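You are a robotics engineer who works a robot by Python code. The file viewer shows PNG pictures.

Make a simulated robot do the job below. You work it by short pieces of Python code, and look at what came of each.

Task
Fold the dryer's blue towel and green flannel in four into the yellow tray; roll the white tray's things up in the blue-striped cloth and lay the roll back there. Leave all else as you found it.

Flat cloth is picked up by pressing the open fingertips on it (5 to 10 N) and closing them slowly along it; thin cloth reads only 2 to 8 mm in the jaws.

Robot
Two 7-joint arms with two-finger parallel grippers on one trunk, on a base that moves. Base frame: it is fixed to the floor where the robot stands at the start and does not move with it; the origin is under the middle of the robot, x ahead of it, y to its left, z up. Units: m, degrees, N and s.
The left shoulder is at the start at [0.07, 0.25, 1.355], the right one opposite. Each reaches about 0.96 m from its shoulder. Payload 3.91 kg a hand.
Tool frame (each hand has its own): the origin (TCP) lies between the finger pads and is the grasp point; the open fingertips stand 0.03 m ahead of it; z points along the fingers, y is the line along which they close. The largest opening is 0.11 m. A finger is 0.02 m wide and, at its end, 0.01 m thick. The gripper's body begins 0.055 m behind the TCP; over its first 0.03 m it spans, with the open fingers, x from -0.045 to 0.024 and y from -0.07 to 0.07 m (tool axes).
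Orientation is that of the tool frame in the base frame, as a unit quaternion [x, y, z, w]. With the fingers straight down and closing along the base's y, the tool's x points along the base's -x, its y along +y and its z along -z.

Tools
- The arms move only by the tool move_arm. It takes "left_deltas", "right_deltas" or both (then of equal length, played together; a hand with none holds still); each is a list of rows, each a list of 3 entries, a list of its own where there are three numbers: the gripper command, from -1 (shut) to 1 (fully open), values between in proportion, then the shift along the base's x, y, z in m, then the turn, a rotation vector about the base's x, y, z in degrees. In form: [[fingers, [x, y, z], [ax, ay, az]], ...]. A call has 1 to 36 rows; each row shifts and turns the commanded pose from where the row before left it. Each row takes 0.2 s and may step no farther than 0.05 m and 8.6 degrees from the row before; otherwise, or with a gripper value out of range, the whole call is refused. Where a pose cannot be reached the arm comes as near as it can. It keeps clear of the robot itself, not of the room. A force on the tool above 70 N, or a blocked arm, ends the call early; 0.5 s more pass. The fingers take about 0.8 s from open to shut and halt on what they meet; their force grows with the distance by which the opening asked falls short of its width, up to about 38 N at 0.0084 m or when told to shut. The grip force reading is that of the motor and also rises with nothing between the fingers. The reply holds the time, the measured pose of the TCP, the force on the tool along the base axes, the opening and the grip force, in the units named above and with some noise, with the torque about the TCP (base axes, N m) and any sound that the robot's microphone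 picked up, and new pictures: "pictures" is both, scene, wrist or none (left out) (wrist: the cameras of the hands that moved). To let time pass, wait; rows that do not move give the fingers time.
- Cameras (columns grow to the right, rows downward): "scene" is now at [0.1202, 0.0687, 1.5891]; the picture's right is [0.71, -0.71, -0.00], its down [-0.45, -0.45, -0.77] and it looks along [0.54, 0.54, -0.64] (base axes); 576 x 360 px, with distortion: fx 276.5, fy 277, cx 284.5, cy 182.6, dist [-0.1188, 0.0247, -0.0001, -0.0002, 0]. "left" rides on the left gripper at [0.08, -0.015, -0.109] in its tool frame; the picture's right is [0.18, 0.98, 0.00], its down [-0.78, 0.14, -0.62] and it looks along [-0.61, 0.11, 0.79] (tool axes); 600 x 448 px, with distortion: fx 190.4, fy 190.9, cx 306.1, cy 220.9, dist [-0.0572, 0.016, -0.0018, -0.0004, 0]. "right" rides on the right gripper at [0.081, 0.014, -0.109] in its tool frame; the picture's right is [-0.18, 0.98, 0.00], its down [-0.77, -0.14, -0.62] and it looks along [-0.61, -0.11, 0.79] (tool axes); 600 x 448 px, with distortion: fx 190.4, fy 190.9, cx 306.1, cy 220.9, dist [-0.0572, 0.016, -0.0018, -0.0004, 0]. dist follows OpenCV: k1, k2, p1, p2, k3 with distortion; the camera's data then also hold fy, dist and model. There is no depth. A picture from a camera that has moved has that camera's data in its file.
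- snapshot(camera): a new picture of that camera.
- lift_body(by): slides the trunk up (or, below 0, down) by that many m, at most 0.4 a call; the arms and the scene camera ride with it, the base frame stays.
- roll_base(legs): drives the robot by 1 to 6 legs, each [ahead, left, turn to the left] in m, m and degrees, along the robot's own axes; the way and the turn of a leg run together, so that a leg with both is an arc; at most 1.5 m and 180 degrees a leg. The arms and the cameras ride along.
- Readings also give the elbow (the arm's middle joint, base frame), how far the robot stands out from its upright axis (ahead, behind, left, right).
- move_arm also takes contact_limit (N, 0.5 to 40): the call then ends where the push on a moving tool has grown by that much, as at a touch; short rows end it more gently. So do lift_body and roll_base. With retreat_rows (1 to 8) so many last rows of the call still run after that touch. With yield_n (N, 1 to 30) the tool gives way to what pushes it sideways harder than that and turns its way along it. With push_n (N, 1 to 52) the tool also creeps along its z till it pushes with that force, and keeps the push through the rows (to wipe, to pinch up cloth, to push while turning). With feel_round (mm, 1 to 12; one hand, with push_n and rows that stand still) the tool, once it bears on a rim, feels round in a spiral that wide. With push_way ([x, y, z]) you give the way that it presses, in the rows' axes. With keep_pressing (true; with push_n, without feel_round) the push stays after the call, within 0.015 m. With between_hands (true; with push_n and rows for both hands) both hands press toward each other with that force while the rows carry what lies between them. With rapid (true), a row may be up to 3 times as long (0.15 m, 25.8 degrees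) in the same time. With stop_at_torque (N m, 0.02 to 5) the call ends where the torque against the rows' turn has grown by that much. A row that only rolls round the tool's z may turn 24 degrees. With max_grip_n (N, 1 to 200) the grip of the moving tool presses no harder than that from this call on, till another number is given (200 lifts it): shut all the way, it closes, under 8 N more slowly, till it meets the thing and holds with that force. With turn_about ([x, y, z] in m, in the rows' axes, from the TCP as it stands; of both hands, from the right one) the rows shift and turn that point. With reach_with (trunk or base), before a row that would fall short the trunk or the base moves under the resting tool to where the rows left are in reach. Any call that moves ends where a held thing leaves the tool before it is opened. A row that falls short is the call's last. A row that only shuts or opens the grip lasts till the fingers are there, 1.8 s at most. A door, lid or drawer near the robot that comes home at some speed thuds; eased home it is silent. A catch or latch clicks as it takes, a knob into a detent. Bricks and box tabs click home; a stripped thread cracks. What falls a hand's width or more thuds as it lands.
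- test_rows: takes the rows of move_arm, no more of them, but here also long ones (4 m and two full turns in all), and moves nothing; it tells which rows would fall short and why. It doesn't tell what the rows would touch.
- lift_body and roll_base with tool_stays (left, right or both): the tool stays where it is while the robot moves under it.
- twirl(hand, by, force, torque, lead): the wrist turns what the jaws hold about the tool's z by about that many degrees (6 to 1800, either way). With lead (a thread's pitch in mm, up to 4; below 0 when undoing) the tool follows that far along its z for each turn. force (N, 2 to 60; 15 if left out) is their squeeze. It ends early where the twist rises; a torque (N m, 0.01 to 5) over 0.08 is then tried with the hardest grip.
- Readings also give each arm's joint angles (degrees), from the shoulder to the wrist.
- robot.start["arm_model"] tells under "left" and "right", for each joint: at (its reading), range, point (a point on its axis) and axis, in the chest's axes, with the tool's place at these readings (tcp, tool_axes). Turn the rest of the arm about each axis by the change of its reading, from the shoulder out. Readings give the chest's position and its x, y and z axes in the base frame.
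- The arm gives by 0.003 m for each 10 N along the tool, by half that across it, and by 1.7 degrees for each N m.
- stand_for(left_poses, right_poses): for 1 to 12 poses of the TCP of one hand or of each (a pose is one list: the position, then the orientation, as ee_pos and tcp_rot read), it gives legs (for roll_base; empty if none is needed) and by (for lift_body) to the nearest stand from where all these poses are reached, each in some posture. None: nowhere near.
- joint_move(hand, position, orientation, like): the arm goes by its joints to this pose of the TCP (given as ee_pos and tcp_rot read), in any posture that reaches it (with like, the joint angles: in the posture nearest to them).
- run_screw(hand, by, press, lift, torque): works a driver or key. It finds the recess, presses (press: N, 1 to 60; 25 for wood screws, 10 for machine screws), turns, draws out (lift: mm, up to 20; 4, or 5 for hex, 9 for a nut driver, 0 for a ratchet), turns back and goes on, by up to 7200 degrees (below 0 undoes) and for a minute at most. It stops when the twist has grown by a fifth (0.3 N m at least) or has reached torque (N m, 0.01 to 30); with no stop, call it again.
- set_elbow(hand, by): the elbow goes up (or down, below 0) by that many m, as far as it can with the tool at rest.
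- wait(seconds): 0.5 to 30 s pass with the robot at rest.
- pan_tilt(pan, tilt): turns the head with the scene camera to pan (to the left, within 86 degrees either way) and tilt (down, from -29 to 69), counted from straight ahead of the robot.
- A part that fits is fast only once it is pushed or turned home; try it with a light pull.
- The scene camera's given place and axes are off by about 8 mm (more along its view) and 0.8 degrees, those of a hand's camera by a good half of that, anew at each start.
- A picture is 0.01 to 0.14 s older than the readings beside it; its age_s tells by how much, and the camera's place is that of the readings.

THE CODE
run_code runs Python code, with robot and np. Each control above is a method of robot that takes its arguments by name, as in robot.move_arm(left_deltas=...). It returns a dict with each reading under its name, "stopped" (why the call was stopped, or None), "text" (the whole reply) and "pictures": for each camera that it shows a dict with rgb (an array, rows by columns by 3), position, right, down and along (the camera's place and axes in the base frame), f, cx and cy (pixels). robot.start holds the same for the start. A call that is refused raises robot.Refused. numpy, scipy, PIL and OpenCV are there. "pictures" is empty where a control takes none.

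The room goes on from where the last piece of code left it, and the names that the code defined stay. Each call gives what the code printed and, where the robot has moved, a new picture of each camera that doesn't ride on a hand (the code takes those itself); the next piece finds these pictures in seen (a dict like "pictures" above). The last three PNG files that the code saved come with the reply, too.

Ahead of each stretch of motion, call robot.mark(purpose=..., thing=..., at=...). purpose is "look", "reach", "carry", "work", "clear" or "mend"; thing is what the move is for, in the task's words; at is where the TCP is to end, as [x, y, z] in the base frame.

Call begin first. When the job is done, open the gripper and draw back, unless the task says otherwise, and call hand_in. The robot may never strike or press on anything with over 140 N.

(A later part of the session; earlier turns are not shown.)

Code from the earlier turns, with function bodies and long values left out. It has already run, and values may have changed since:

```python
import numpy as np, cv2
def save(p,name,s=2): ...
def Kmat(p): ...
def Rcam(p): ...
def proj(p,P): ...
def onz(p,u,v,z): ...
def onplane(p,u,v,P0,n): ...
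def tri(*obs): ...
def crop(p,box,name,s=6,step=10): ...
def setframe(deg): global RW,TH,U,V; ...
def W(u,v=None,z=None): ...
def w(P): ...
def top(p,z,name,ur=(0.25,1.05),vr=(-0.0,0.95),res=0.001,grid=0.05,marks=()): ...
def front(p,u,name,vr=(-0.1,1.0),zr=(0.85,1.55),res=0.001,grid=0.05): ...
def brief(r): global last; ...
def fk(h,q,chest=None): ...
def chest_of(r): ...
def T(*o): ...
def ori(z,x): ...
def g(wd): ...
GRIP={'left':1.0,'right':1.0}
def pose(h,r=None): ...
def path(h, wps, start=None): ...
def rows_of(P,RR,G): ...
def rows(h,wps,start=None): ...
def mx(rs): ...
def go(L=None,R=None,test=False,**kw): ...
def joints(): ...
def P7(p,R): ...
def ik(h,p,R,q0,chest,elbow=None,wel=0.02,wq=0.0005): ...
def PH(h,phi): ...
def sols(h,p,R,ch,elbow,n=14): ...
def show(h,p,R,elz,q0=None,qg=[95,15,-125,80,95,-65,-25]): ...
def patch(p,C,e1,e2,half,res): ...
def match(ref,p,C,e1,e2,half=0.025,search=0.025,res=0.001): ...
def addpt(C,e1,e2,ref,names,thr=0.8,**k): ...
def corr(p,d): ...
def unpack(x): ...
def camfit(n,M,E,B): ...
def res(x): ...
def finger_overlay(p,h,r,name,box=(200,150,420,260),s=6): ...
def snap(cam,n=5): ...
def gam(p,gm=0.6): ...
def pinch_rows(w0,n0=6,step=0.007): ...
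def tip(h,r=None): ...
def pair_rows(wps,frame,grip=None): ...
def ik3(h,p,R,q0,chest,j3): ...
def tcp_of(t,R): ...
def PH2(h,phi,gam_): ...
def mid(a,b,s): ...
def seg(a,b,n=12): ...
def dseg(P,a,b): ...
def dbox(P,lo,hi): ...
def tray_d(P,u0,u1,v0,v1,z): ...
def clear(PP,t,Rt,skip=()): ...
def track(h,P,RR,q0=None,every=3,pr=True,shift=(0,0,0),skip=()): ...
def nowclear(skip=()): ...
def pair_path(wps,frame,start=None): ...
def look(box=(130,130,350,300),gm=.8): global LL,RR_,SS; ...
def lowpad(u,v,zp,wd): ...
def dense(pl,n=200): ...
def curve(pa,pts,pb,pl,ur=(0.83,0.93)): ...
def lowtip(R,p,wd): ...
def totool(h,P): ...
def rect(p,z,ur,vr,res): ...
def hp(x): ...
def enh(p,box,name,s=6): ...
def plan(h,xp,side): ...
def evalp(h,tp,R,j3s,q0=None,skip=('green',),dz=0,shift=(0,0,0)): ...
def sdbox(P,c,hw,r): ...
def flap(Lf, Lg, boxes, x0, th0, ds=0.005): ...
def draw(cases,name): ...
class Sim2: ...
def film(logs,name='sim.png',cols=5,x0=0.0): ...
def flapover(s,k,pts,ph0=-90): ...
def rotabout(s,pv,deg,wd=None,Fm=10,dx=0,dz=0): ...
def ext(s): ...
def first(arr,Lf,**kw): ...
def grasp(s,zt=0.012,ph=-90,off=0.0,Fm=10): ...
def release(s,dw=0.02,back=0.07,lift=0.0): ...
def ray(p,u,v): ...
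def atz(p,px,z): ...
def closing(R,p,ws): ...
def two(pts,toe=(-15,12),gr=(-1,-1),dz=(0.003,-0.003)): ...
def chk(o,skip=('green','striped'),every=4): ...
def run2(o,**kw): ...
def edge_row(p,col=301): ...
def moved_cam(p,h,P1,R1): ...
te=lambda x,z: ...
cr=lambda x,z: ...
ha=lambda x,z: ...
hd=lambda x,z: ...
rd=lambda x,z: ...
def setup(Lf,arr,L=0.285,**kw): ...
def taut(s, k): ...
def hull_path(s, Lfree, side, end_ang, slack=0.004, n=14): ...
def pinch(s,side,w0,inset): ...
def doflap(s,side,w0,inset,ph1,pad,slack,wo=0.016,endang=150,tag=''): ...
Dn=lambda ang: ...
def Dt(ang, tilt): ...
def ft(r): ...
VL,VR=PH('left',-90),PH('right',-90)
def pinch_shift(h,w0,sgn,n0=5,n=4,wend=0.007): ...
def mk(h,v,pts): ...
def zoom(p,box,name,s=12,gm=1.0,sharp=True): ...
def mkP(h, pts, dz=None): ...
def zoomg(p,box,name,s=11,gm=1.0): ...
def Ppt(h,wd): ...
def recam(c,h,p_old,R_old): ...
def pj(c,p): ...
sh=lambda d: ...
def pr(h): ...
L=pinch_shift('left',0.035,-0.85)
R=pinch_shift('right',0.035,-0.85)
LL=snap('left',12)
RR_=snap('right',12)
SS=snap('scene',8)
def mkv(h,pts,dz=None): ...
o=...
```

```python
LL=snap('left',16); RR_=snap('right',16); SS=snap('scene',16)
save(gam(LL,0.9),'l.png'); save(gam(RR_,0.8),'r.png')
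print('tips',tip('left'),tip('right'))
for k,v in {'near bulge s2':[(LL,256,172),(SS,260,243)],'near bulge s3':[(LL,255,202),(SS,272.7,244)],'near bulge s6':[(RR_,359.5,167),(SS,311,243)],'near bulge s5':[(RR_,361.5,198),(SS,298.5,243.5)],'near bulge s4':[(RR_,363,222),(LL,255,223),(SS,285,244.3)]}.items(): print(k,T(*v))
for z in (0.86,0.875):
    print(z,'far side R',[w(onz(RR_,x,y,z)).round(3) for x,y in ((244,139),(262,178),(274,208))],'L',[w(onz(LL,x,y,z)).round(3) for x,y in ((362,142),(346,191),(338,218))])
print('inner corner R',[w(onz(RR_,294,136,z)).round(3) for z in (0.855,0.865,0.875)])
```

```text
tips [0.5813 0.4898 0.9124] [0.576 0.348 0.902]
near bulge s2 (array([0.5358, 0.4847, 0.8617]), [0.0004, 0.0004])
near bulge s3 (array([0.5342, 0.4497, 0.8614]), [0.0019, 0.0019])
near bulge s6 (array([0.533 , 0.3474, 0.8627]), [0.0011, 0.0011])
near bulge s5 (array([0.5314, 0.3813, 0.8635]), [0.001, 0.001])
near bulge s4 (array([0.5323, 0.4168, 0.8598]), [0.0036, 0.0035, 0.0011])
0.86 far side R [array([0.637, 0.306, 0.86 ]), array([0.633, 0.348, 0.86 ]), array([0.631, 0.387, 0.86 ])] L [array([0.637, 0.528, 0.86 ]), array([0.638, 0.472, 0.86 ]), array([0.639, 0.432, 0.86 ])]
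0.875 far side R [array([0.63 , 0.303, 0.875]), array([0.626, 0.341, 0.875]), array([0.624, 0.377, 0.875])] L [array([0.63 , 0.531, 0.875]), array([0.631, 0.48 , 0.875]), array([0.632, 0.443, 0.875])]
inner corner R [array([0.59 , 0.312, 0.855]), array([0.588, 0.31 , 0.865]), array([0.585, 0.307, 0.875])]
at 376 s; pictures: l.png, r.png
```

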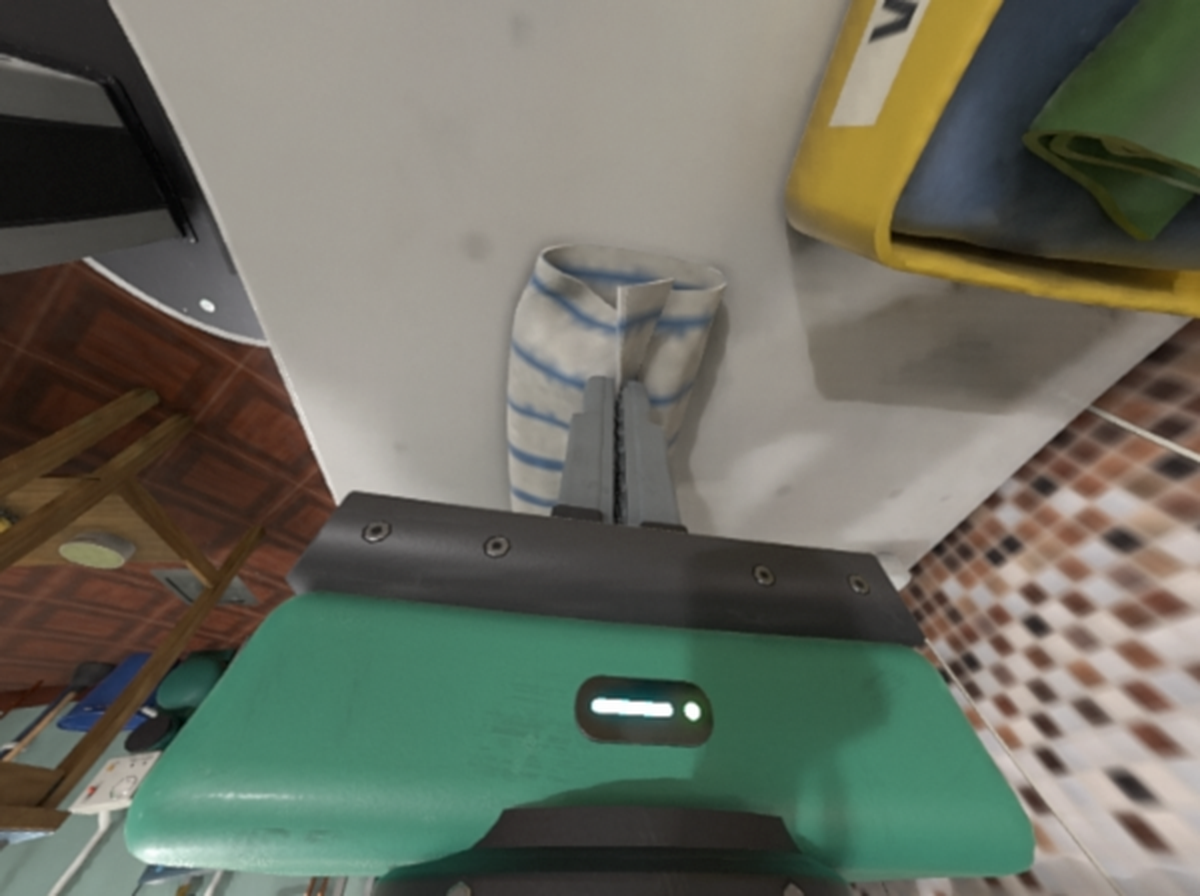

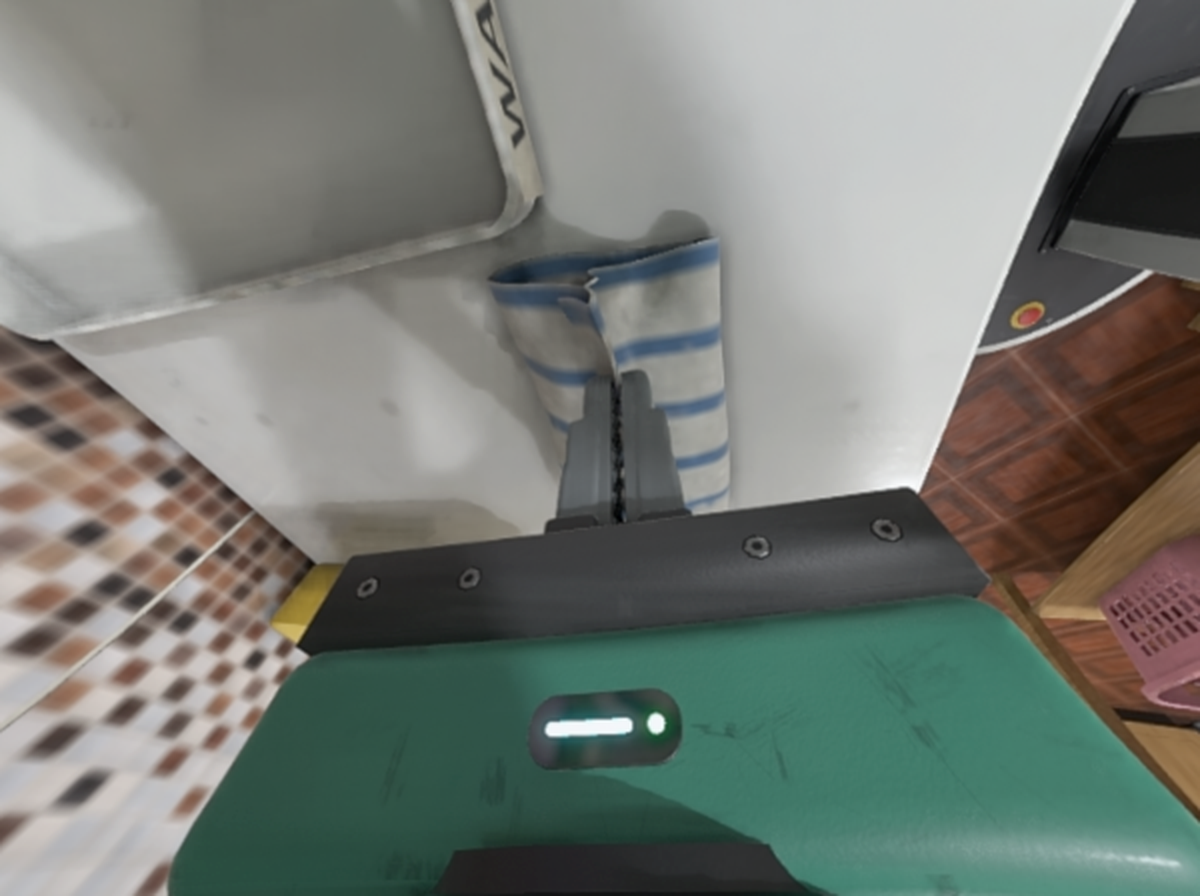

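```python
print([ (j['range']) for j in robot.start['arm_model']['left']['joints']] if 'joints' in robot.start['arm_model']['left'] else robot.start['arm_model']['left'].keys())
joints()
def PV(phi):
    a=np.radians(phi); return ori([np.cos(a),0,np.sin(a)],[np.sin(a),0,-np.cos(a)])
for ph in (-40,-50,-60):
    evalp('left',(0.555,0.42,0.872),PV(ph),(-115,-130,-145),q0=[90,22,-125,116,30,-70,-50],skip=('green','striped'))
    evalp('left',(0.555,0.42,0.872),PV(ph),(-130,),q0=[90,22,-125,116,30,-70,110],skip=('green','striped'))
for ph in (-125,-135,-145):
    evalp('right',(0.605,0.405,0.905),PH('right',ph),(-60,-75),skip=('green','striped'))
for k,v in {'tail corner L':[(LL,336,139),(SS,241.5,214)]}.items(): print(k,T(*v))
```

```text
dict_keys(['at', 'range', 'point', 'axis', 'slides', 'tcp', 'tool_axes'])
left [92.9, 22.2, -117.7, 102.0, 78.2, -62.3, -5.8] elbow [0.4724 0.8125 1.2991]
right [59.8, 28.2, -77.6, 103.1, 56.0, -90.8, -19.5] elbow [0.4016 0.0071 1.1109]
chest [0.0267 0.4321 1.2889]
left [0.555 0.42  0.872] [  70   14 -115  109   12  -89  115] 0.000 el [0.46 0.76 1.15] [(0.019, 'cam', 'dryer'), (0.024, 'upper', 'spray'), (0.029, 'fore', 'spray')]
left [0.555 0.42  0.872] [  83    6 -130  109   22  -84  131] 0.000 el [0.49 0.7  1.23] [(0.019, 'cam', 'dryer'), (0.058, 'body', 'dryer'), (0.073, 'neck', 'dryer')]
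left [0.555 0.42  0.872] [  87    3 -134  110   25  -81  136] 0.000 el [0.49 0.68 1.26] [(0.019, 'cam', 'dryer'), (0.058, 'body', 'dryer'), (0.073, 'neck', 'dryer')]
left [0.555 0.42  0.872] [  84    6 -130  109   22  -83  131] 0.000 el [0.49 0.7  1.23] [(0.019, 'cam', 'dryer'), (0.058, 'body', 'dryer'), (0.073, 'neck', 'dryer')]
left [0.555 0.42  0.872] [  75   14 -115  109   26  -82  113] 0.000 el [0.47 0.76 1.18] [(0.028, 'upper', 'spray'), (0.033, 'fore', 'spray'), (0.044, 'cam', 'dryer')]
left [0.555 0.42  0.872] [  89    6 -130  109   34  -73  128] 0.000 el [0.49 0.7  1.27] [(0.044, 'cam', 'dryer'), (0.072, 'body', 'dryer'), (0.092, 'neck', 'dryer')]
left [0.555 0.42  0.872] [ 102   -8 -145  109   40  -61  146] 0.000 el [0.48 0.61 1.35] [(0.044, 'cam', 'dryer'), (0.072, 'body', 'dryer'), (0.092, 'neck', 'dryer')]
left [0.555 0.42  0.872] [  89    6 -130  109   34  -73  128] 0.000 el [0.49 0.7  1.27] [(0.044, 'cam', 'dryer'), (0.072, 'body', 'dryer'), (0.092, 'neck', 'dryer')]
left [0.555 0.42  0.872] [  80   14 -115  107   40  -75  109] 0.000 el [0.48 0.76 1.21] [(0.042, 'upper', 'spray'), (0.047, 'fore', 'spray'), (0.069, 'cam', 'dryer')]
left [0.555 0.42  0.872] [  93    6 -130  107   47  -63  122] 0.000 el [0.5 0.7 1.3] [(0.069, 'cam', 'dryer'), (0.084, 'body', 'dryer'), (0.107, 'neck', 'dryer')]
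left [0.555 0.42  0.872] [ 105   -7 -144  107   51  -49  137] 0.000 el [0.48 0.62 1.37] [(0.069, 'cam', 'dryer'), (0.084, 'body', 'dryer'), (0.107, 'neck', 'dryer')]
left [0.555 0.42  0.872] [  93    6 -130  107   47  -63  122] 0.000 el [0.5 0.7 1.3] [(0.069, 'cam', 'dryer'), (0.084, 'body', 'dryer'), (0.107, 'neck', 'dryer')]
right [0.605 0.405 0.905] [  61    3  -63   52   77 -115  -43] 0.000 el [0.44 0.17 1.1 ] [(0.084, 'body', 'dryer'), (0.105, 'body', 'white'), (0.109, 'cam', 'white')]
right [0.605 0.405 0.905] [  66    5  -75   52   88 -109  -42] 0.000 el [0.46 0.16 1.13] [(0.084, 'body', 'dryer'), (0.105, 'body', 'white'), (0.11, 'cam', 'white')]
right [0.605 0.405 0.905] [  67   -1  -77   37   94 -115  -49] 0.000 el [0.46 0.2  1.14] [(0.066, 'body', 'dryer'), (0.094, 'cam', 'white'), (0.097, 'body', 'white')]
right [0.605 0.405 0.905] [  67   -1  -78   37   94 -115  -49] 0.000 el [0.46 0.2  1.14] [(0.066, 'body', 'dryer'), (0.094, 'cam', 'white'), (0.097, 'body', 'white')]
right [0.605 0.405 0.905] [  74   -9 -118   20  135 -115  -61] 0.006 el [0.47 0.26 1.17] [(0.049, 'body', 'dryer'), (0.077, 'cam', 'white'), (0.091, 'body', 'white')]
right [0.605 0.405 0.905] [  75  -10 -121   19  137 -115  -62] 0.006 el [0.47 0.26 1.17] [(0.049, 'body', 'dryer'), (0.077, 'cam', 'white'), (0.091, 'body', 'white')]
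tail corner L (array([0.5958, 0.5362, 0.9077]), [0.0022, 0.0022])
at 376 s; pictures: none, as the robot has not moved
```

```python
print(robot.start['arm_model']['left']['range'],robot.start['arm_model']['right']['range'])
SS=snap('scene',40)
zoomg(SS,(235,200,335,250),'s.png',12)
zoomg(LL,(295,125,375,245),'l.png',8)
zoomg(RR_,(235,120,320,235),'r.png',8,0.8)
for p in ((0.58,0.42,0.912),(0.58,0.42,0.905),(0.605,0.42,0.905),(0.612,0.42,0.897),(0.632,0.42,0.875)): print(p,pj(SS,p))
```

```text
[[-66.0, 170.0], [-23.0, 147.0], [-147.0, 147.0], [2.0, 144.0], [-164.0, 164.0], [-115.0, 115.0], [-172.0, 172.0]] [[-66.0, 170.0], [-23.0, 147.0], [-147.0, 147.0], [2.0, 144.0], [-164.0, 164.0], [-115.0, 115.0], [-172.0, 172.0]]
(0.58, 0.42, 0.912) [284.2 218.5]
(0.58, 0.42, 0.905) [284.2 220. ]
(0.605, 0.42, 0.905) [284.1 212.3]
(0.612, 0.42, 0.897) [284. 212.]
(0.632, 0.42, 0.875) [283.8 210.9]
at 376 s; pictures: s.png, l.png, r.png
```

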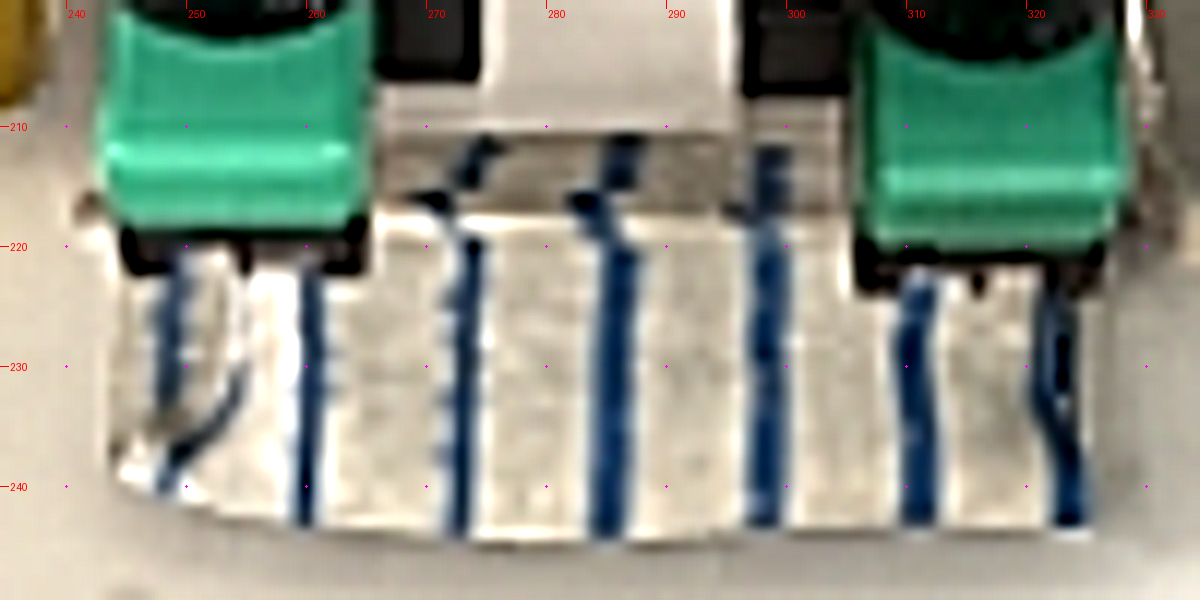

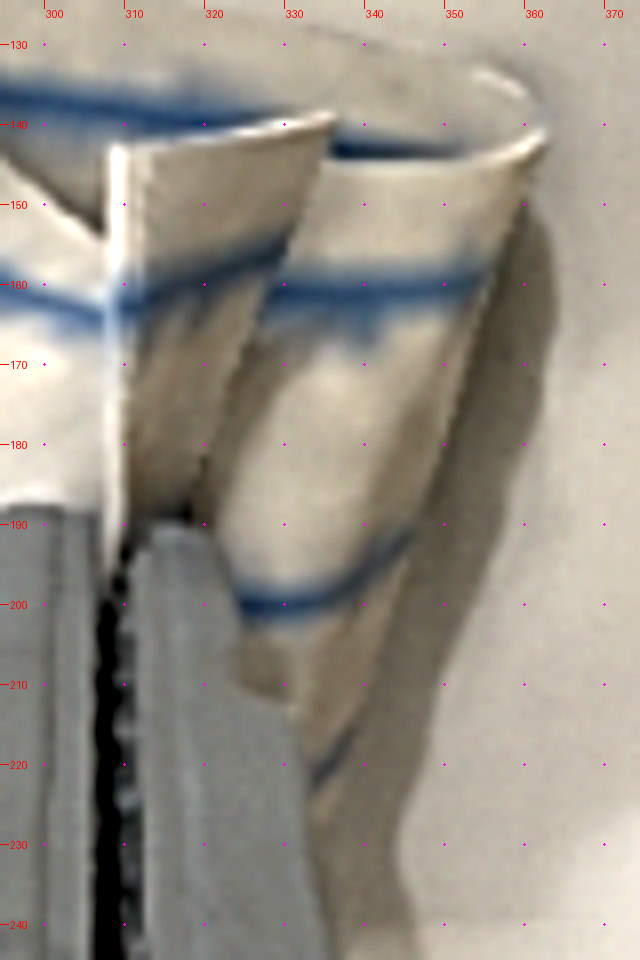

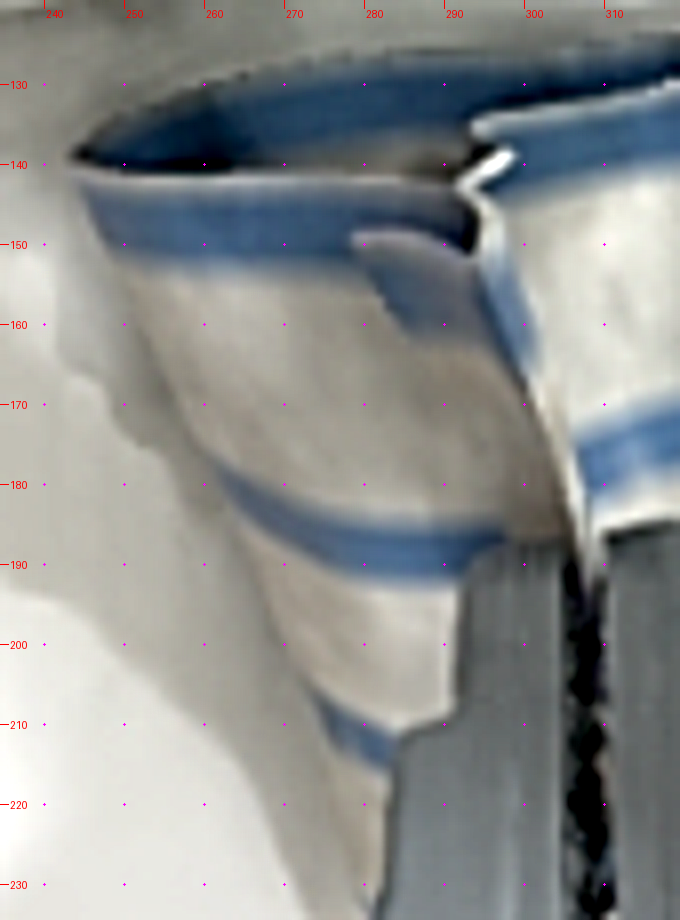

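```python
def mkF(h,pts,dz=None):
    # P = pad edge of the FAR finger at its tip
    dz={'left':0.002,'right':-0.0025}[h] if dz is None else dz
    wp=[]
    for p in pts:
        u,v,z,ph,wd,n=p[:6]; R=PH(h,ph); a=np.radians(ph); nn=np.array([-np.sin(a),0,np.cos(a)])
        wp.append((tcp_of(np.array([u,v,z+dz])-nn*wd/2,R),R,p[6] if len(p)>6 else float(g(wd)),n))
    return wp
def Fpt(h,wd):
    p,R=pose(h); t=tip(h); y=w(R.apply([0,1,0])); y=y if y[0]>0 else -y
    return t+y*wd/2
g14=float(g(0.014))
o={'left':mkv('left',[(0.581,0.4898,0.911,-84,g14,1),(0.581,0.490,0.913,-85,g14,1)],dz=0)+mkF('left',[(0.606,0.497,0.926,-98,0.028,2),(0.628,0.510,0.922,-116,0.04,3),(0.632,0.513,0.908,-126,0.04,2)],dz=0),
   'right':mkv('right',[(0.576,0.348,0.901,-84,g14,1),(0.576,0.348,0.903,-85,g14,1)],dz=0)+mkF('right',[(0.602,0.340,0.917,-98,0.028,2),(0.625,0.327,0.914,-116,0.04,3),(0.630,0.324,0.900,-126,0.04,2)],dz=0)}
oo={'left':o['left']+mkF('left',[(0.615,0.513,0.872,-126,0.04,3)],dz=0),'right':o['right']+mkF('right',[(0.615,0.324,0.862,-126,0.04,3)],dz=0)}
chk(oo,every=3); run2(oo,test=True)
```

```text
left 3 [  92   22 -114   95   91  -66  -17] 0.000 el [0.47 0.81 1.29] [(0.08, 'upper', 'spray'), (0.083, 'fore', 'spray')]
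left 6 [  87   19 -109   77  109  -81  -36] 0.000 el [0.48 0.79 1.26] [(0.061, 'upper', 'spray'), (0.066, 'fore', 'spray')]
left 9 [  82   13 -107   56  119  -96  -48] 0.000 el [0.49 0.74 1.23] [(0.035, 'body', 'yellow'), (0.061, 'upper', 'spray')]
left 12 [  79   13 -108   58  117  -93  -48] 0.000 el [0.48 0.75 1.21] [(0.024, 'body', 'yellow'), (0.047, 'cam', 'yellow')]
  worst (0.024, 'body', 'yellow')
right 3 [ 61  26 -75  96  66 -94 -25] 0.000 el [0.41 0.02 1.12] [(0.117, 'body', 'white'), (0.14, 'cam', 'white')]
right 6 [  64   21  -72   77   80 -104  -36] 0.000 el [0.43 0.05 1.12] [(0.097, 'body', 'white'), (0.127, 'body', 'dryer')]
right 9 [  65   13  -72   56   87 -113  -46] 0.000 el [0.45 0.1  1.13] [(0.058, 'body', 'white'), (0.089, 'body', 'dryer')]
right 12 [  62   14  -73   57   86 -110  -47] 0.000 el [0.44 0.1  1.11] [(0.022, 'body', 'white'), (0.051, 'body', 'dryer')]
  worst (0.022, 'body', 'white')
[(np.float64(0.0172), np.float64(6.5), 12), (np.float64(0.0175), np.float64(6.5), 12)]
every row is in reach
at 376 s; pictures: scene
```

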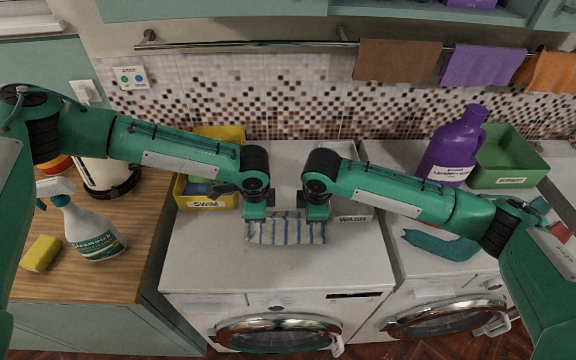

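```python
o={'left':mkv('left',[(0.581,0.4898,0.911,-84,g14,1),(0.581,0.490,0.913,-85,g14,1)],dz=0)+mkF('left',[(0.599,0.495,0.934,-95,0.028,2),(0.626,0.510,0.926,-116,0.04,3)],dz=0),
   'right':mkv('right',[(0.576,0.348,0.901,-84,g14,1),(0.576,0.348,0.903,-85,g14,1)],dz=0)+mkF('right',[(0.595,0.342,0.925,-95,0.028,2),(0.623,0.327,0.918,-116,0.04,3)],dz=0)}
robot.mark(purpose='reach',thing='blue-striped cloth: the folded-back outer hem',at=list(W(*o['left'][-1][0])))
r=run2(o)
LL=snap('left',16); RR_=snap('right',16); SS=snap('scene',16)
zoomg(LL,(235,115,375,260),'l.png',7)
zoomg(RR_,(240,115,380,260),'r.png',7,0.9)
crop(SS,(225,175,345,260),'s.png',9,10); nowclear(('green','striped'))
```

```text
t=378.5 stopped=None
 left room [0.6226 0.5102 0.9617] F [ 0.   0.6 -0.2] w=0.0402 g=0.1
 right room [0.6178 0.327  0.9535] F [-0.   0.2 -0.1] w=0.0402 g=0.0
left [(0.065, 'upper', 'spray'), (0.067, 'body', 'yellow'), (0.07, 'fore', 'spray')]
right [(0.093, 'body', 'white'), (0.125, 'body', 'dryer'), (0.14, 'neck', 'white')]
at 378 s; pictures: scene, l.png, r.png, s.png
```

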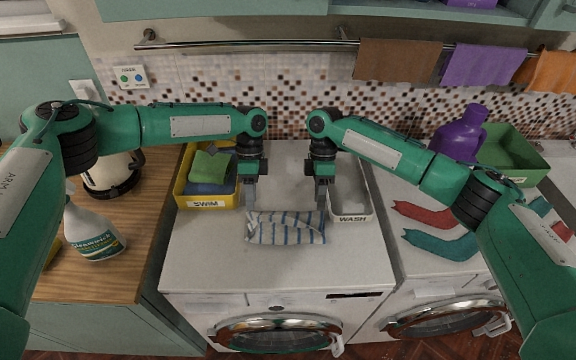

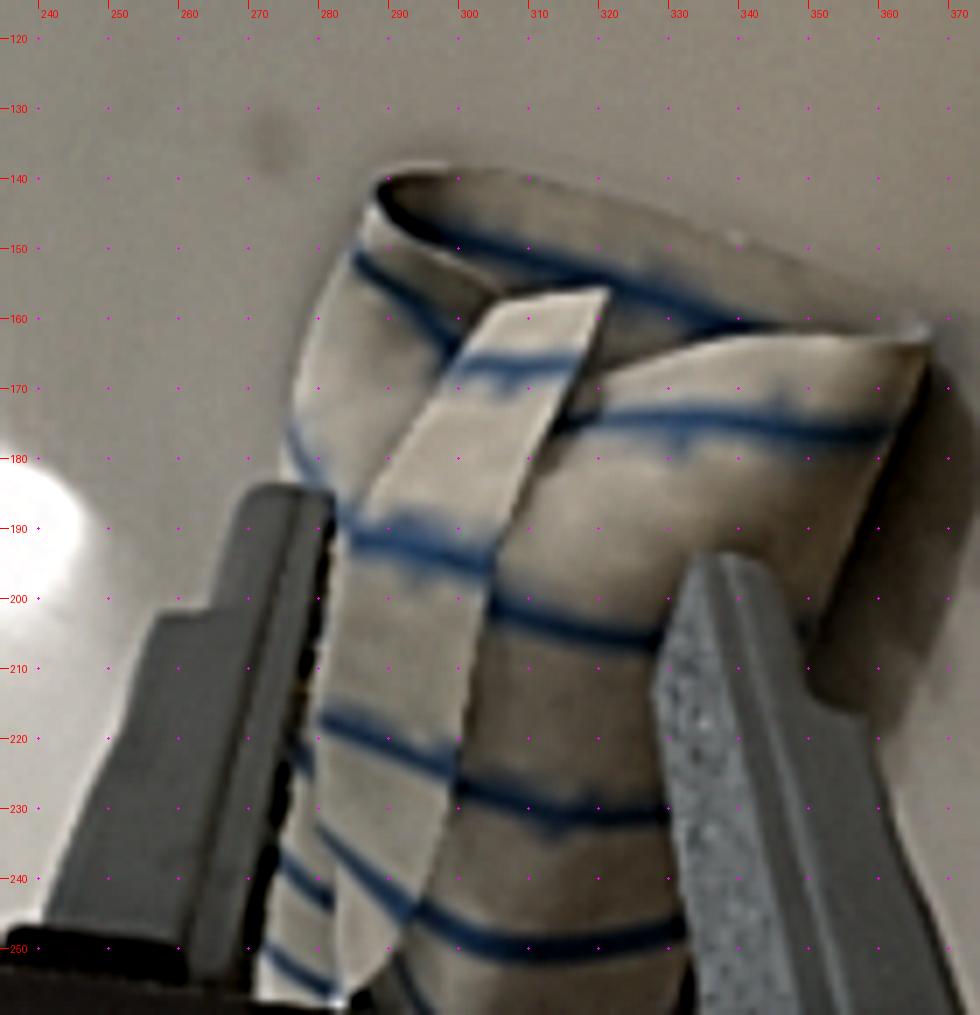

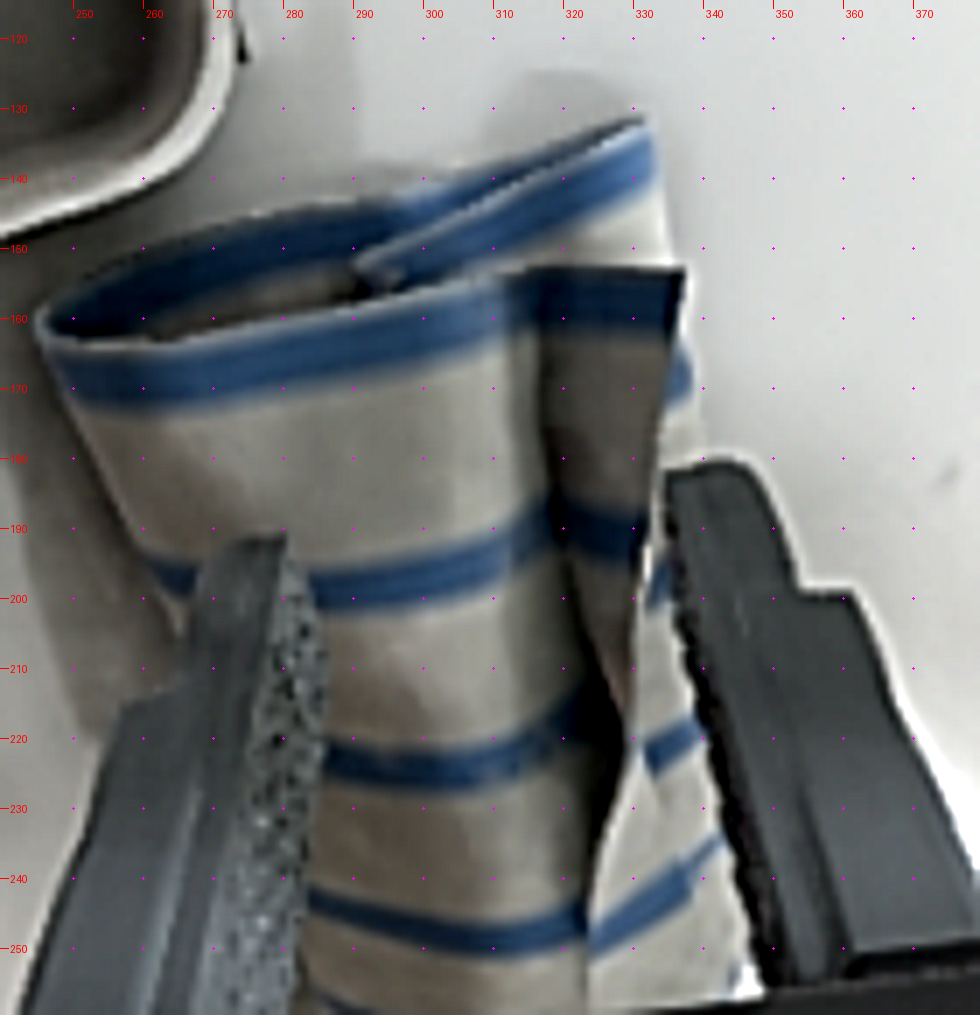

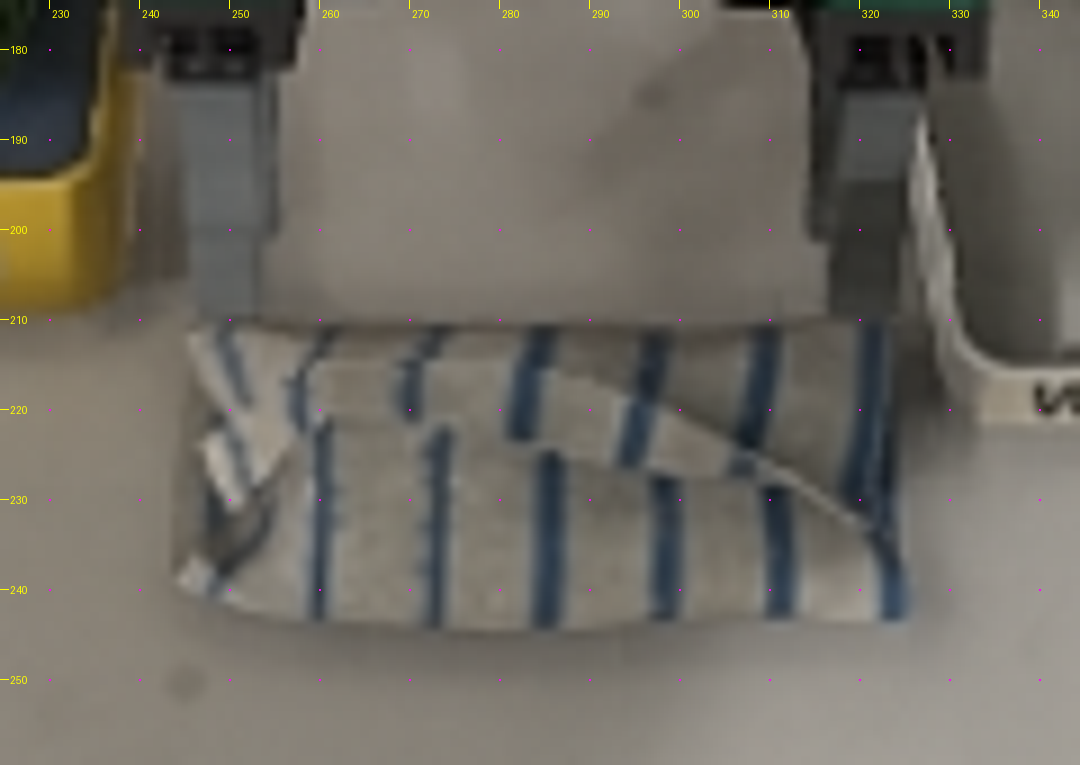

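```python
for k,v in {'1 apex':[(LL,300.5,167),(SS,251.5,228)],'1 edge':[(LL,317,166.5),(SS,249.5,221.5)],'2 apex':[(LL,285,191),(SS,257.7,222)],'2 edge':[(LL,304.5,196),(SS,257.5,215.5)],
'3 apex':[(LL,280.5,217),(SS,270,221.5)],'3 edge':[(LL,299.5,224),(SS,270.5,214.5)],
'4 apex':[(LL,280,233),(RR_,338,241),(SS,282,223.5)],'4 edge':[(LL,294,245),(RR_,324,249),(SS,283,215.5)],'4 edge hands':[(LL,294,245),(RR_,324,249)],
'5 apex':[(RR_,339,219),(SS,294.5,226.5)],'5 edge':[(RR_,331.5,223),(SS,295.5,219)],'6 edge':[(RR_,331,193),(SS,307.5,225)],'6 crease':[(RR_,319,188),(SS,307,227.5)],'7 edge':[(RR_,337,157),(SS,321,233)]}.items(): print(k,T(*v))
```

```text
1 apex (array([0.5724, 0.5087, 0.8772]), [0.0001, 0.0001])
1 edge (array([0.5921, 0.5159, 0.8789]), [0.0006, 0.0006])
2 apex (array([0.5722, 0.4901, 0.9062]), [0.0002, 0.0002])
2 edge (array([0.5943, 0.492 , 0.9042]), [0.0004, 0.0004])
3 apex (array([0.572 , 0.4573, 0.909 ]), [0.0001, 0.0001])
3 edge (array([0.5959, 0.457 , 0.9064]), [0.0005, 0.0005])
4 apex (array([0.5694, 0.4254, 0.9015]), [0.0006, 0.0014, 0.001])
4 edge (array([0.5927, 0.4222, 0.9057]), [0.001, 0.0015, 0.001])
4 edge hands (array([0.5924, 0.4213, 0.9053]), [0.0011, 0.0011])
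5 apex (array([0.5625, 0.3928, 0.8989]), [0.0002, 0.0002])
5 edge (array([0.5786, 0.3881, 0.9072]), [0.0026, 0.0026])
6 edge (array([0.5682, 0.3568, 0.8956]), [0.0014, 0.0014])
6 crease (array([0.5727, 0.3565, 0.8766]), [0.0013, 0.0013])
7 edge (array([0.5501, 0.3226, 0.8857]), [0.0002, 0.0002])
at 378 s; pictures: none, as the robot has not moved
```

```python
o1={'left':mkv('left',[(0.604,0.45,0.934,-108,float(g(0.02)),3),(0.599,0.385,0.924,-101,-1.0,3),(0.597,0.370,0.900,-100,-1.0,2),(0.575,0.374,0.898,-100,-1.0,2),(0.561,0.395,0.900,-99,-1.0,2),(0.560,0.425,0.905,-98,-1.0,3)]),
    'right':mkv('right',[(0.596,0.29,0.932,-106,float(g(0.055)),3),(0.588,0.266,0.932,-95,float(g(0.08)),3),(0.586,0.262,0.932,-92,float(g(0.09)),2),(0.585,0.262,0.932,-90,float(g(0.10)),2),(0.585,0.27,0.932,-90,1.0,2),(0.585,0.29,0.932,-90,1.0,3)])}
chk(o1,every=4); run2(o1,test=True)
```

```text
left 4 [  89   11 -110   75  108  -77  -30] 0.000 el [0.49 0.73 1.27] [(0.1, 'upper', 'spray'), (0.105, 'fore', 'spray')]
left 8 [  87    4 -112   73  103  -72  -24] 0.000 el [0.5  0.68 1.26] [(0.098, 'body', 'white'), (0.124, 'body', 'dryer')]
left 12 [  88    9 -113   84  100  -69  -18] 0.000 el [0.49 0.72 1.27] [(0.107, 'upper', 'spray'), (0.111, 'body', 'white')]
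left 15 [  90   13 -114   89   99  -68  -17] 0.000 el [0.49 0.75 1.28] [(0.095, 'upper', 'spray'), (0.1, 'fore', 'spray')]
  worst (0.072, 'upper', 'spray')
right 4 [ 66  31 -76  89  80 -98 -34] 0.000 el [ 0.41 -0.01  1.15] [(0.116, 'body', 'white'), (0.148, 'body', 'dryer')]
right 8 [ 65  37 -77 100  71 -92 -30] 0.000 el [ 0.39 -0.05  1.15] [(0.131, 'body', 'white'), (0.153, 'neck', 'white')]
right 12 [ 65  37 -77 101  70 -91 -29] 0.000 el [ 0.39 -0.05  1.15] [(0.133, 'body', 'white'), (0.154, 'neck', 'white')]
right 15 [ 65  34 -77 100  69 -92 -27] 0.000 el [ 0.4  -0.03  1.14] [(0.133, 'body', 'white'), (0.154, 'neck', 'white')]
  worst (0.097, 'body', 'white')
[(np.float64(0.0247), np.float64(2.74), 15), (np.float64(0.0148), np.float64(3.67), 15)]
every row is in reach
at 378 s; pictures: scene
```

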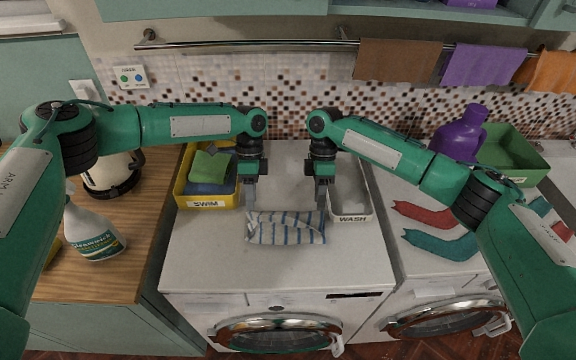

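```python
robot.mark(purpose='work',thing='blue-striped cloth: turn the outer hem over along the roll',at=list(W(*o1['left'][-1][0])))
r=run2(o1)
LL=snap('left',12); RR_=snap('right',12); SS=snap('scene',12)
zoomg(LL,(215,60,395,260),'l.png',5)
zoomg(RR_,(225,150,395,270),'r.png',6,0.9)
crop(SS,(225,175,345,260),'s.png',9,10)
```

```text
t=381.9 stopped=None
 left room [0.5641 0.4245 0.9371] F [ 0.   0.4 -0.1] w=0.0000 g=25.8
 right room [0.5853 0.2896 0.9593] F [ 0.1 -0.1 -0.3] w=0.1099 g=0.1
at 382 s; pictures: scene, l.png, r.png, s.png
```

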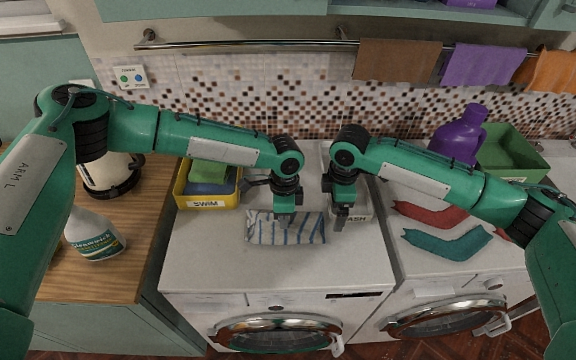

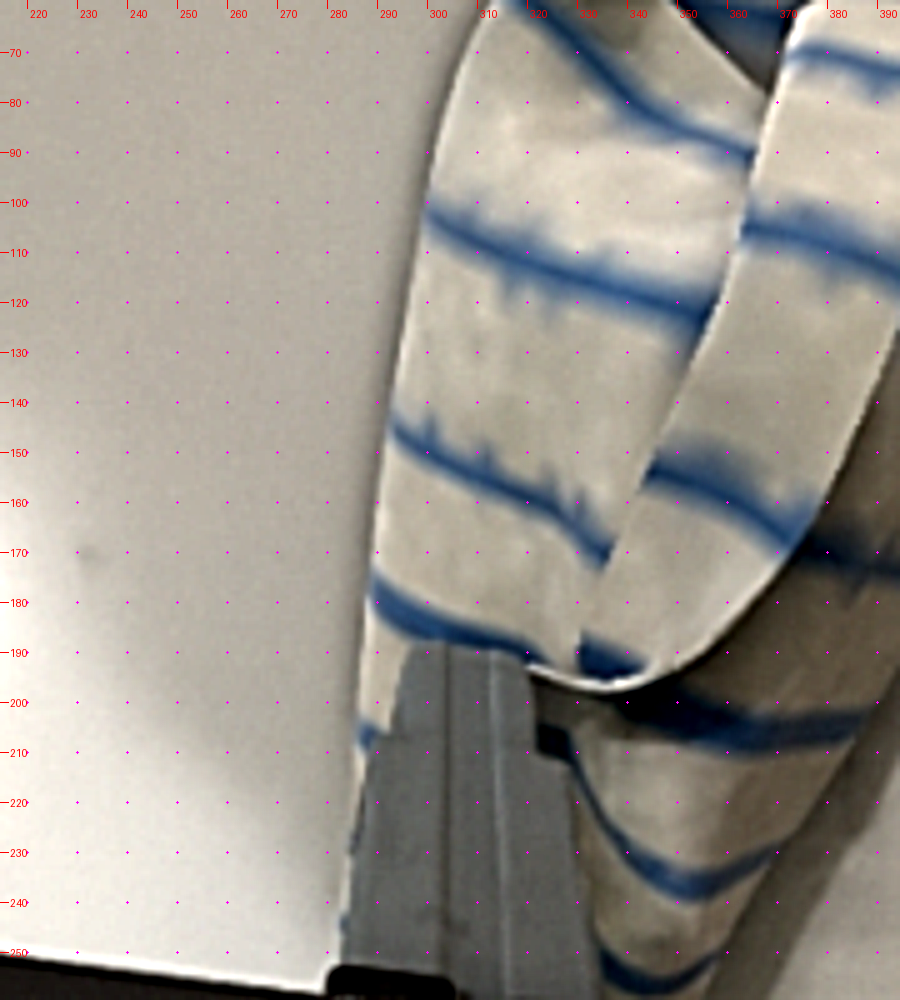

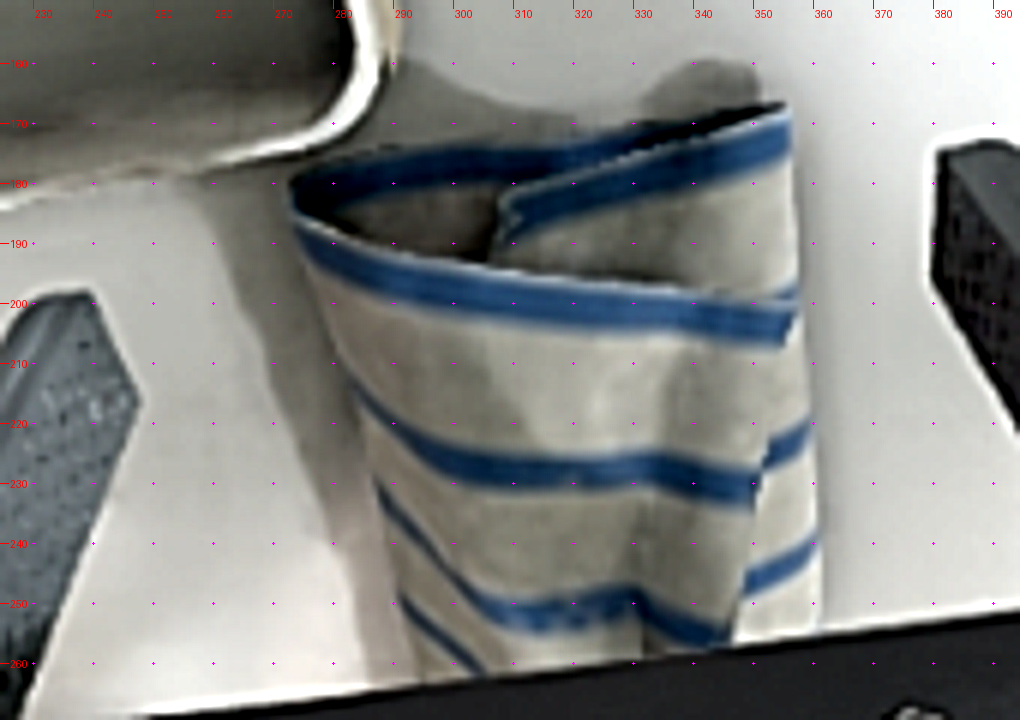

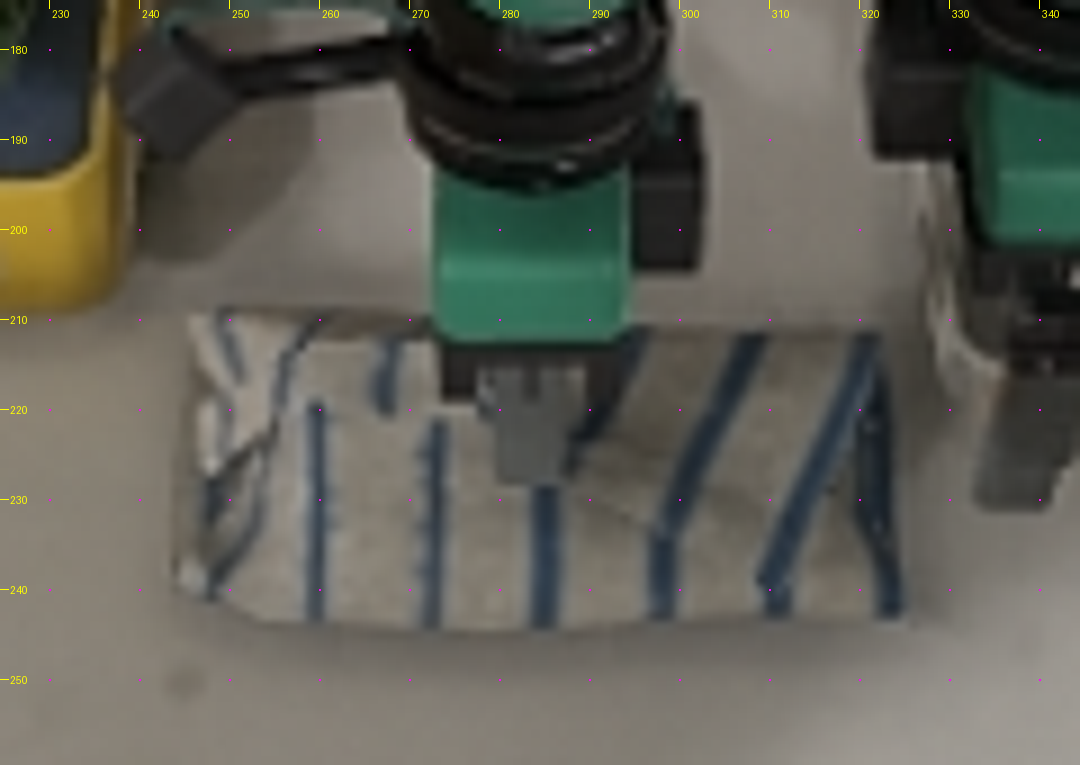

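```python
L=rows('left',mkv('left',[(0.560,0.408,0.903,-98,-1.0,2),(0.566,0.408,0.926,-99,float(g(0.012)),2),(0.577,0.425,0.934,-100,float(g(0.04)),2)]))
robot.mark(purpose='mend',thing='blue-striped cloth: take the outer hem by its edge',at=list(W(0.582,0.425,0.965)))
r=go(L,None)
LL=snap('left',12); RR_=snap('right',12); SS=snap('scene',12)
zoomg(LL,(235,70,395,260),'l.png',5)
zoomg(RR_,(225,150,395,270),'r.png',6,0.9)
crop(SS,(225,175,345,260),'s.png',9,10)
```

```text
t=384.2 stopped=None
 left room [0.5815 0.4255 0.9653] F [-0.1  0.7 -0.1] w=0.0402 g=0.0
 right room [0.5851 0.2893 0.9592] F [ 0.   0.1 -0.4] w=0.1099 g=0.0
at 384 s; pictures: scene, l.png, r.png, s.png
```

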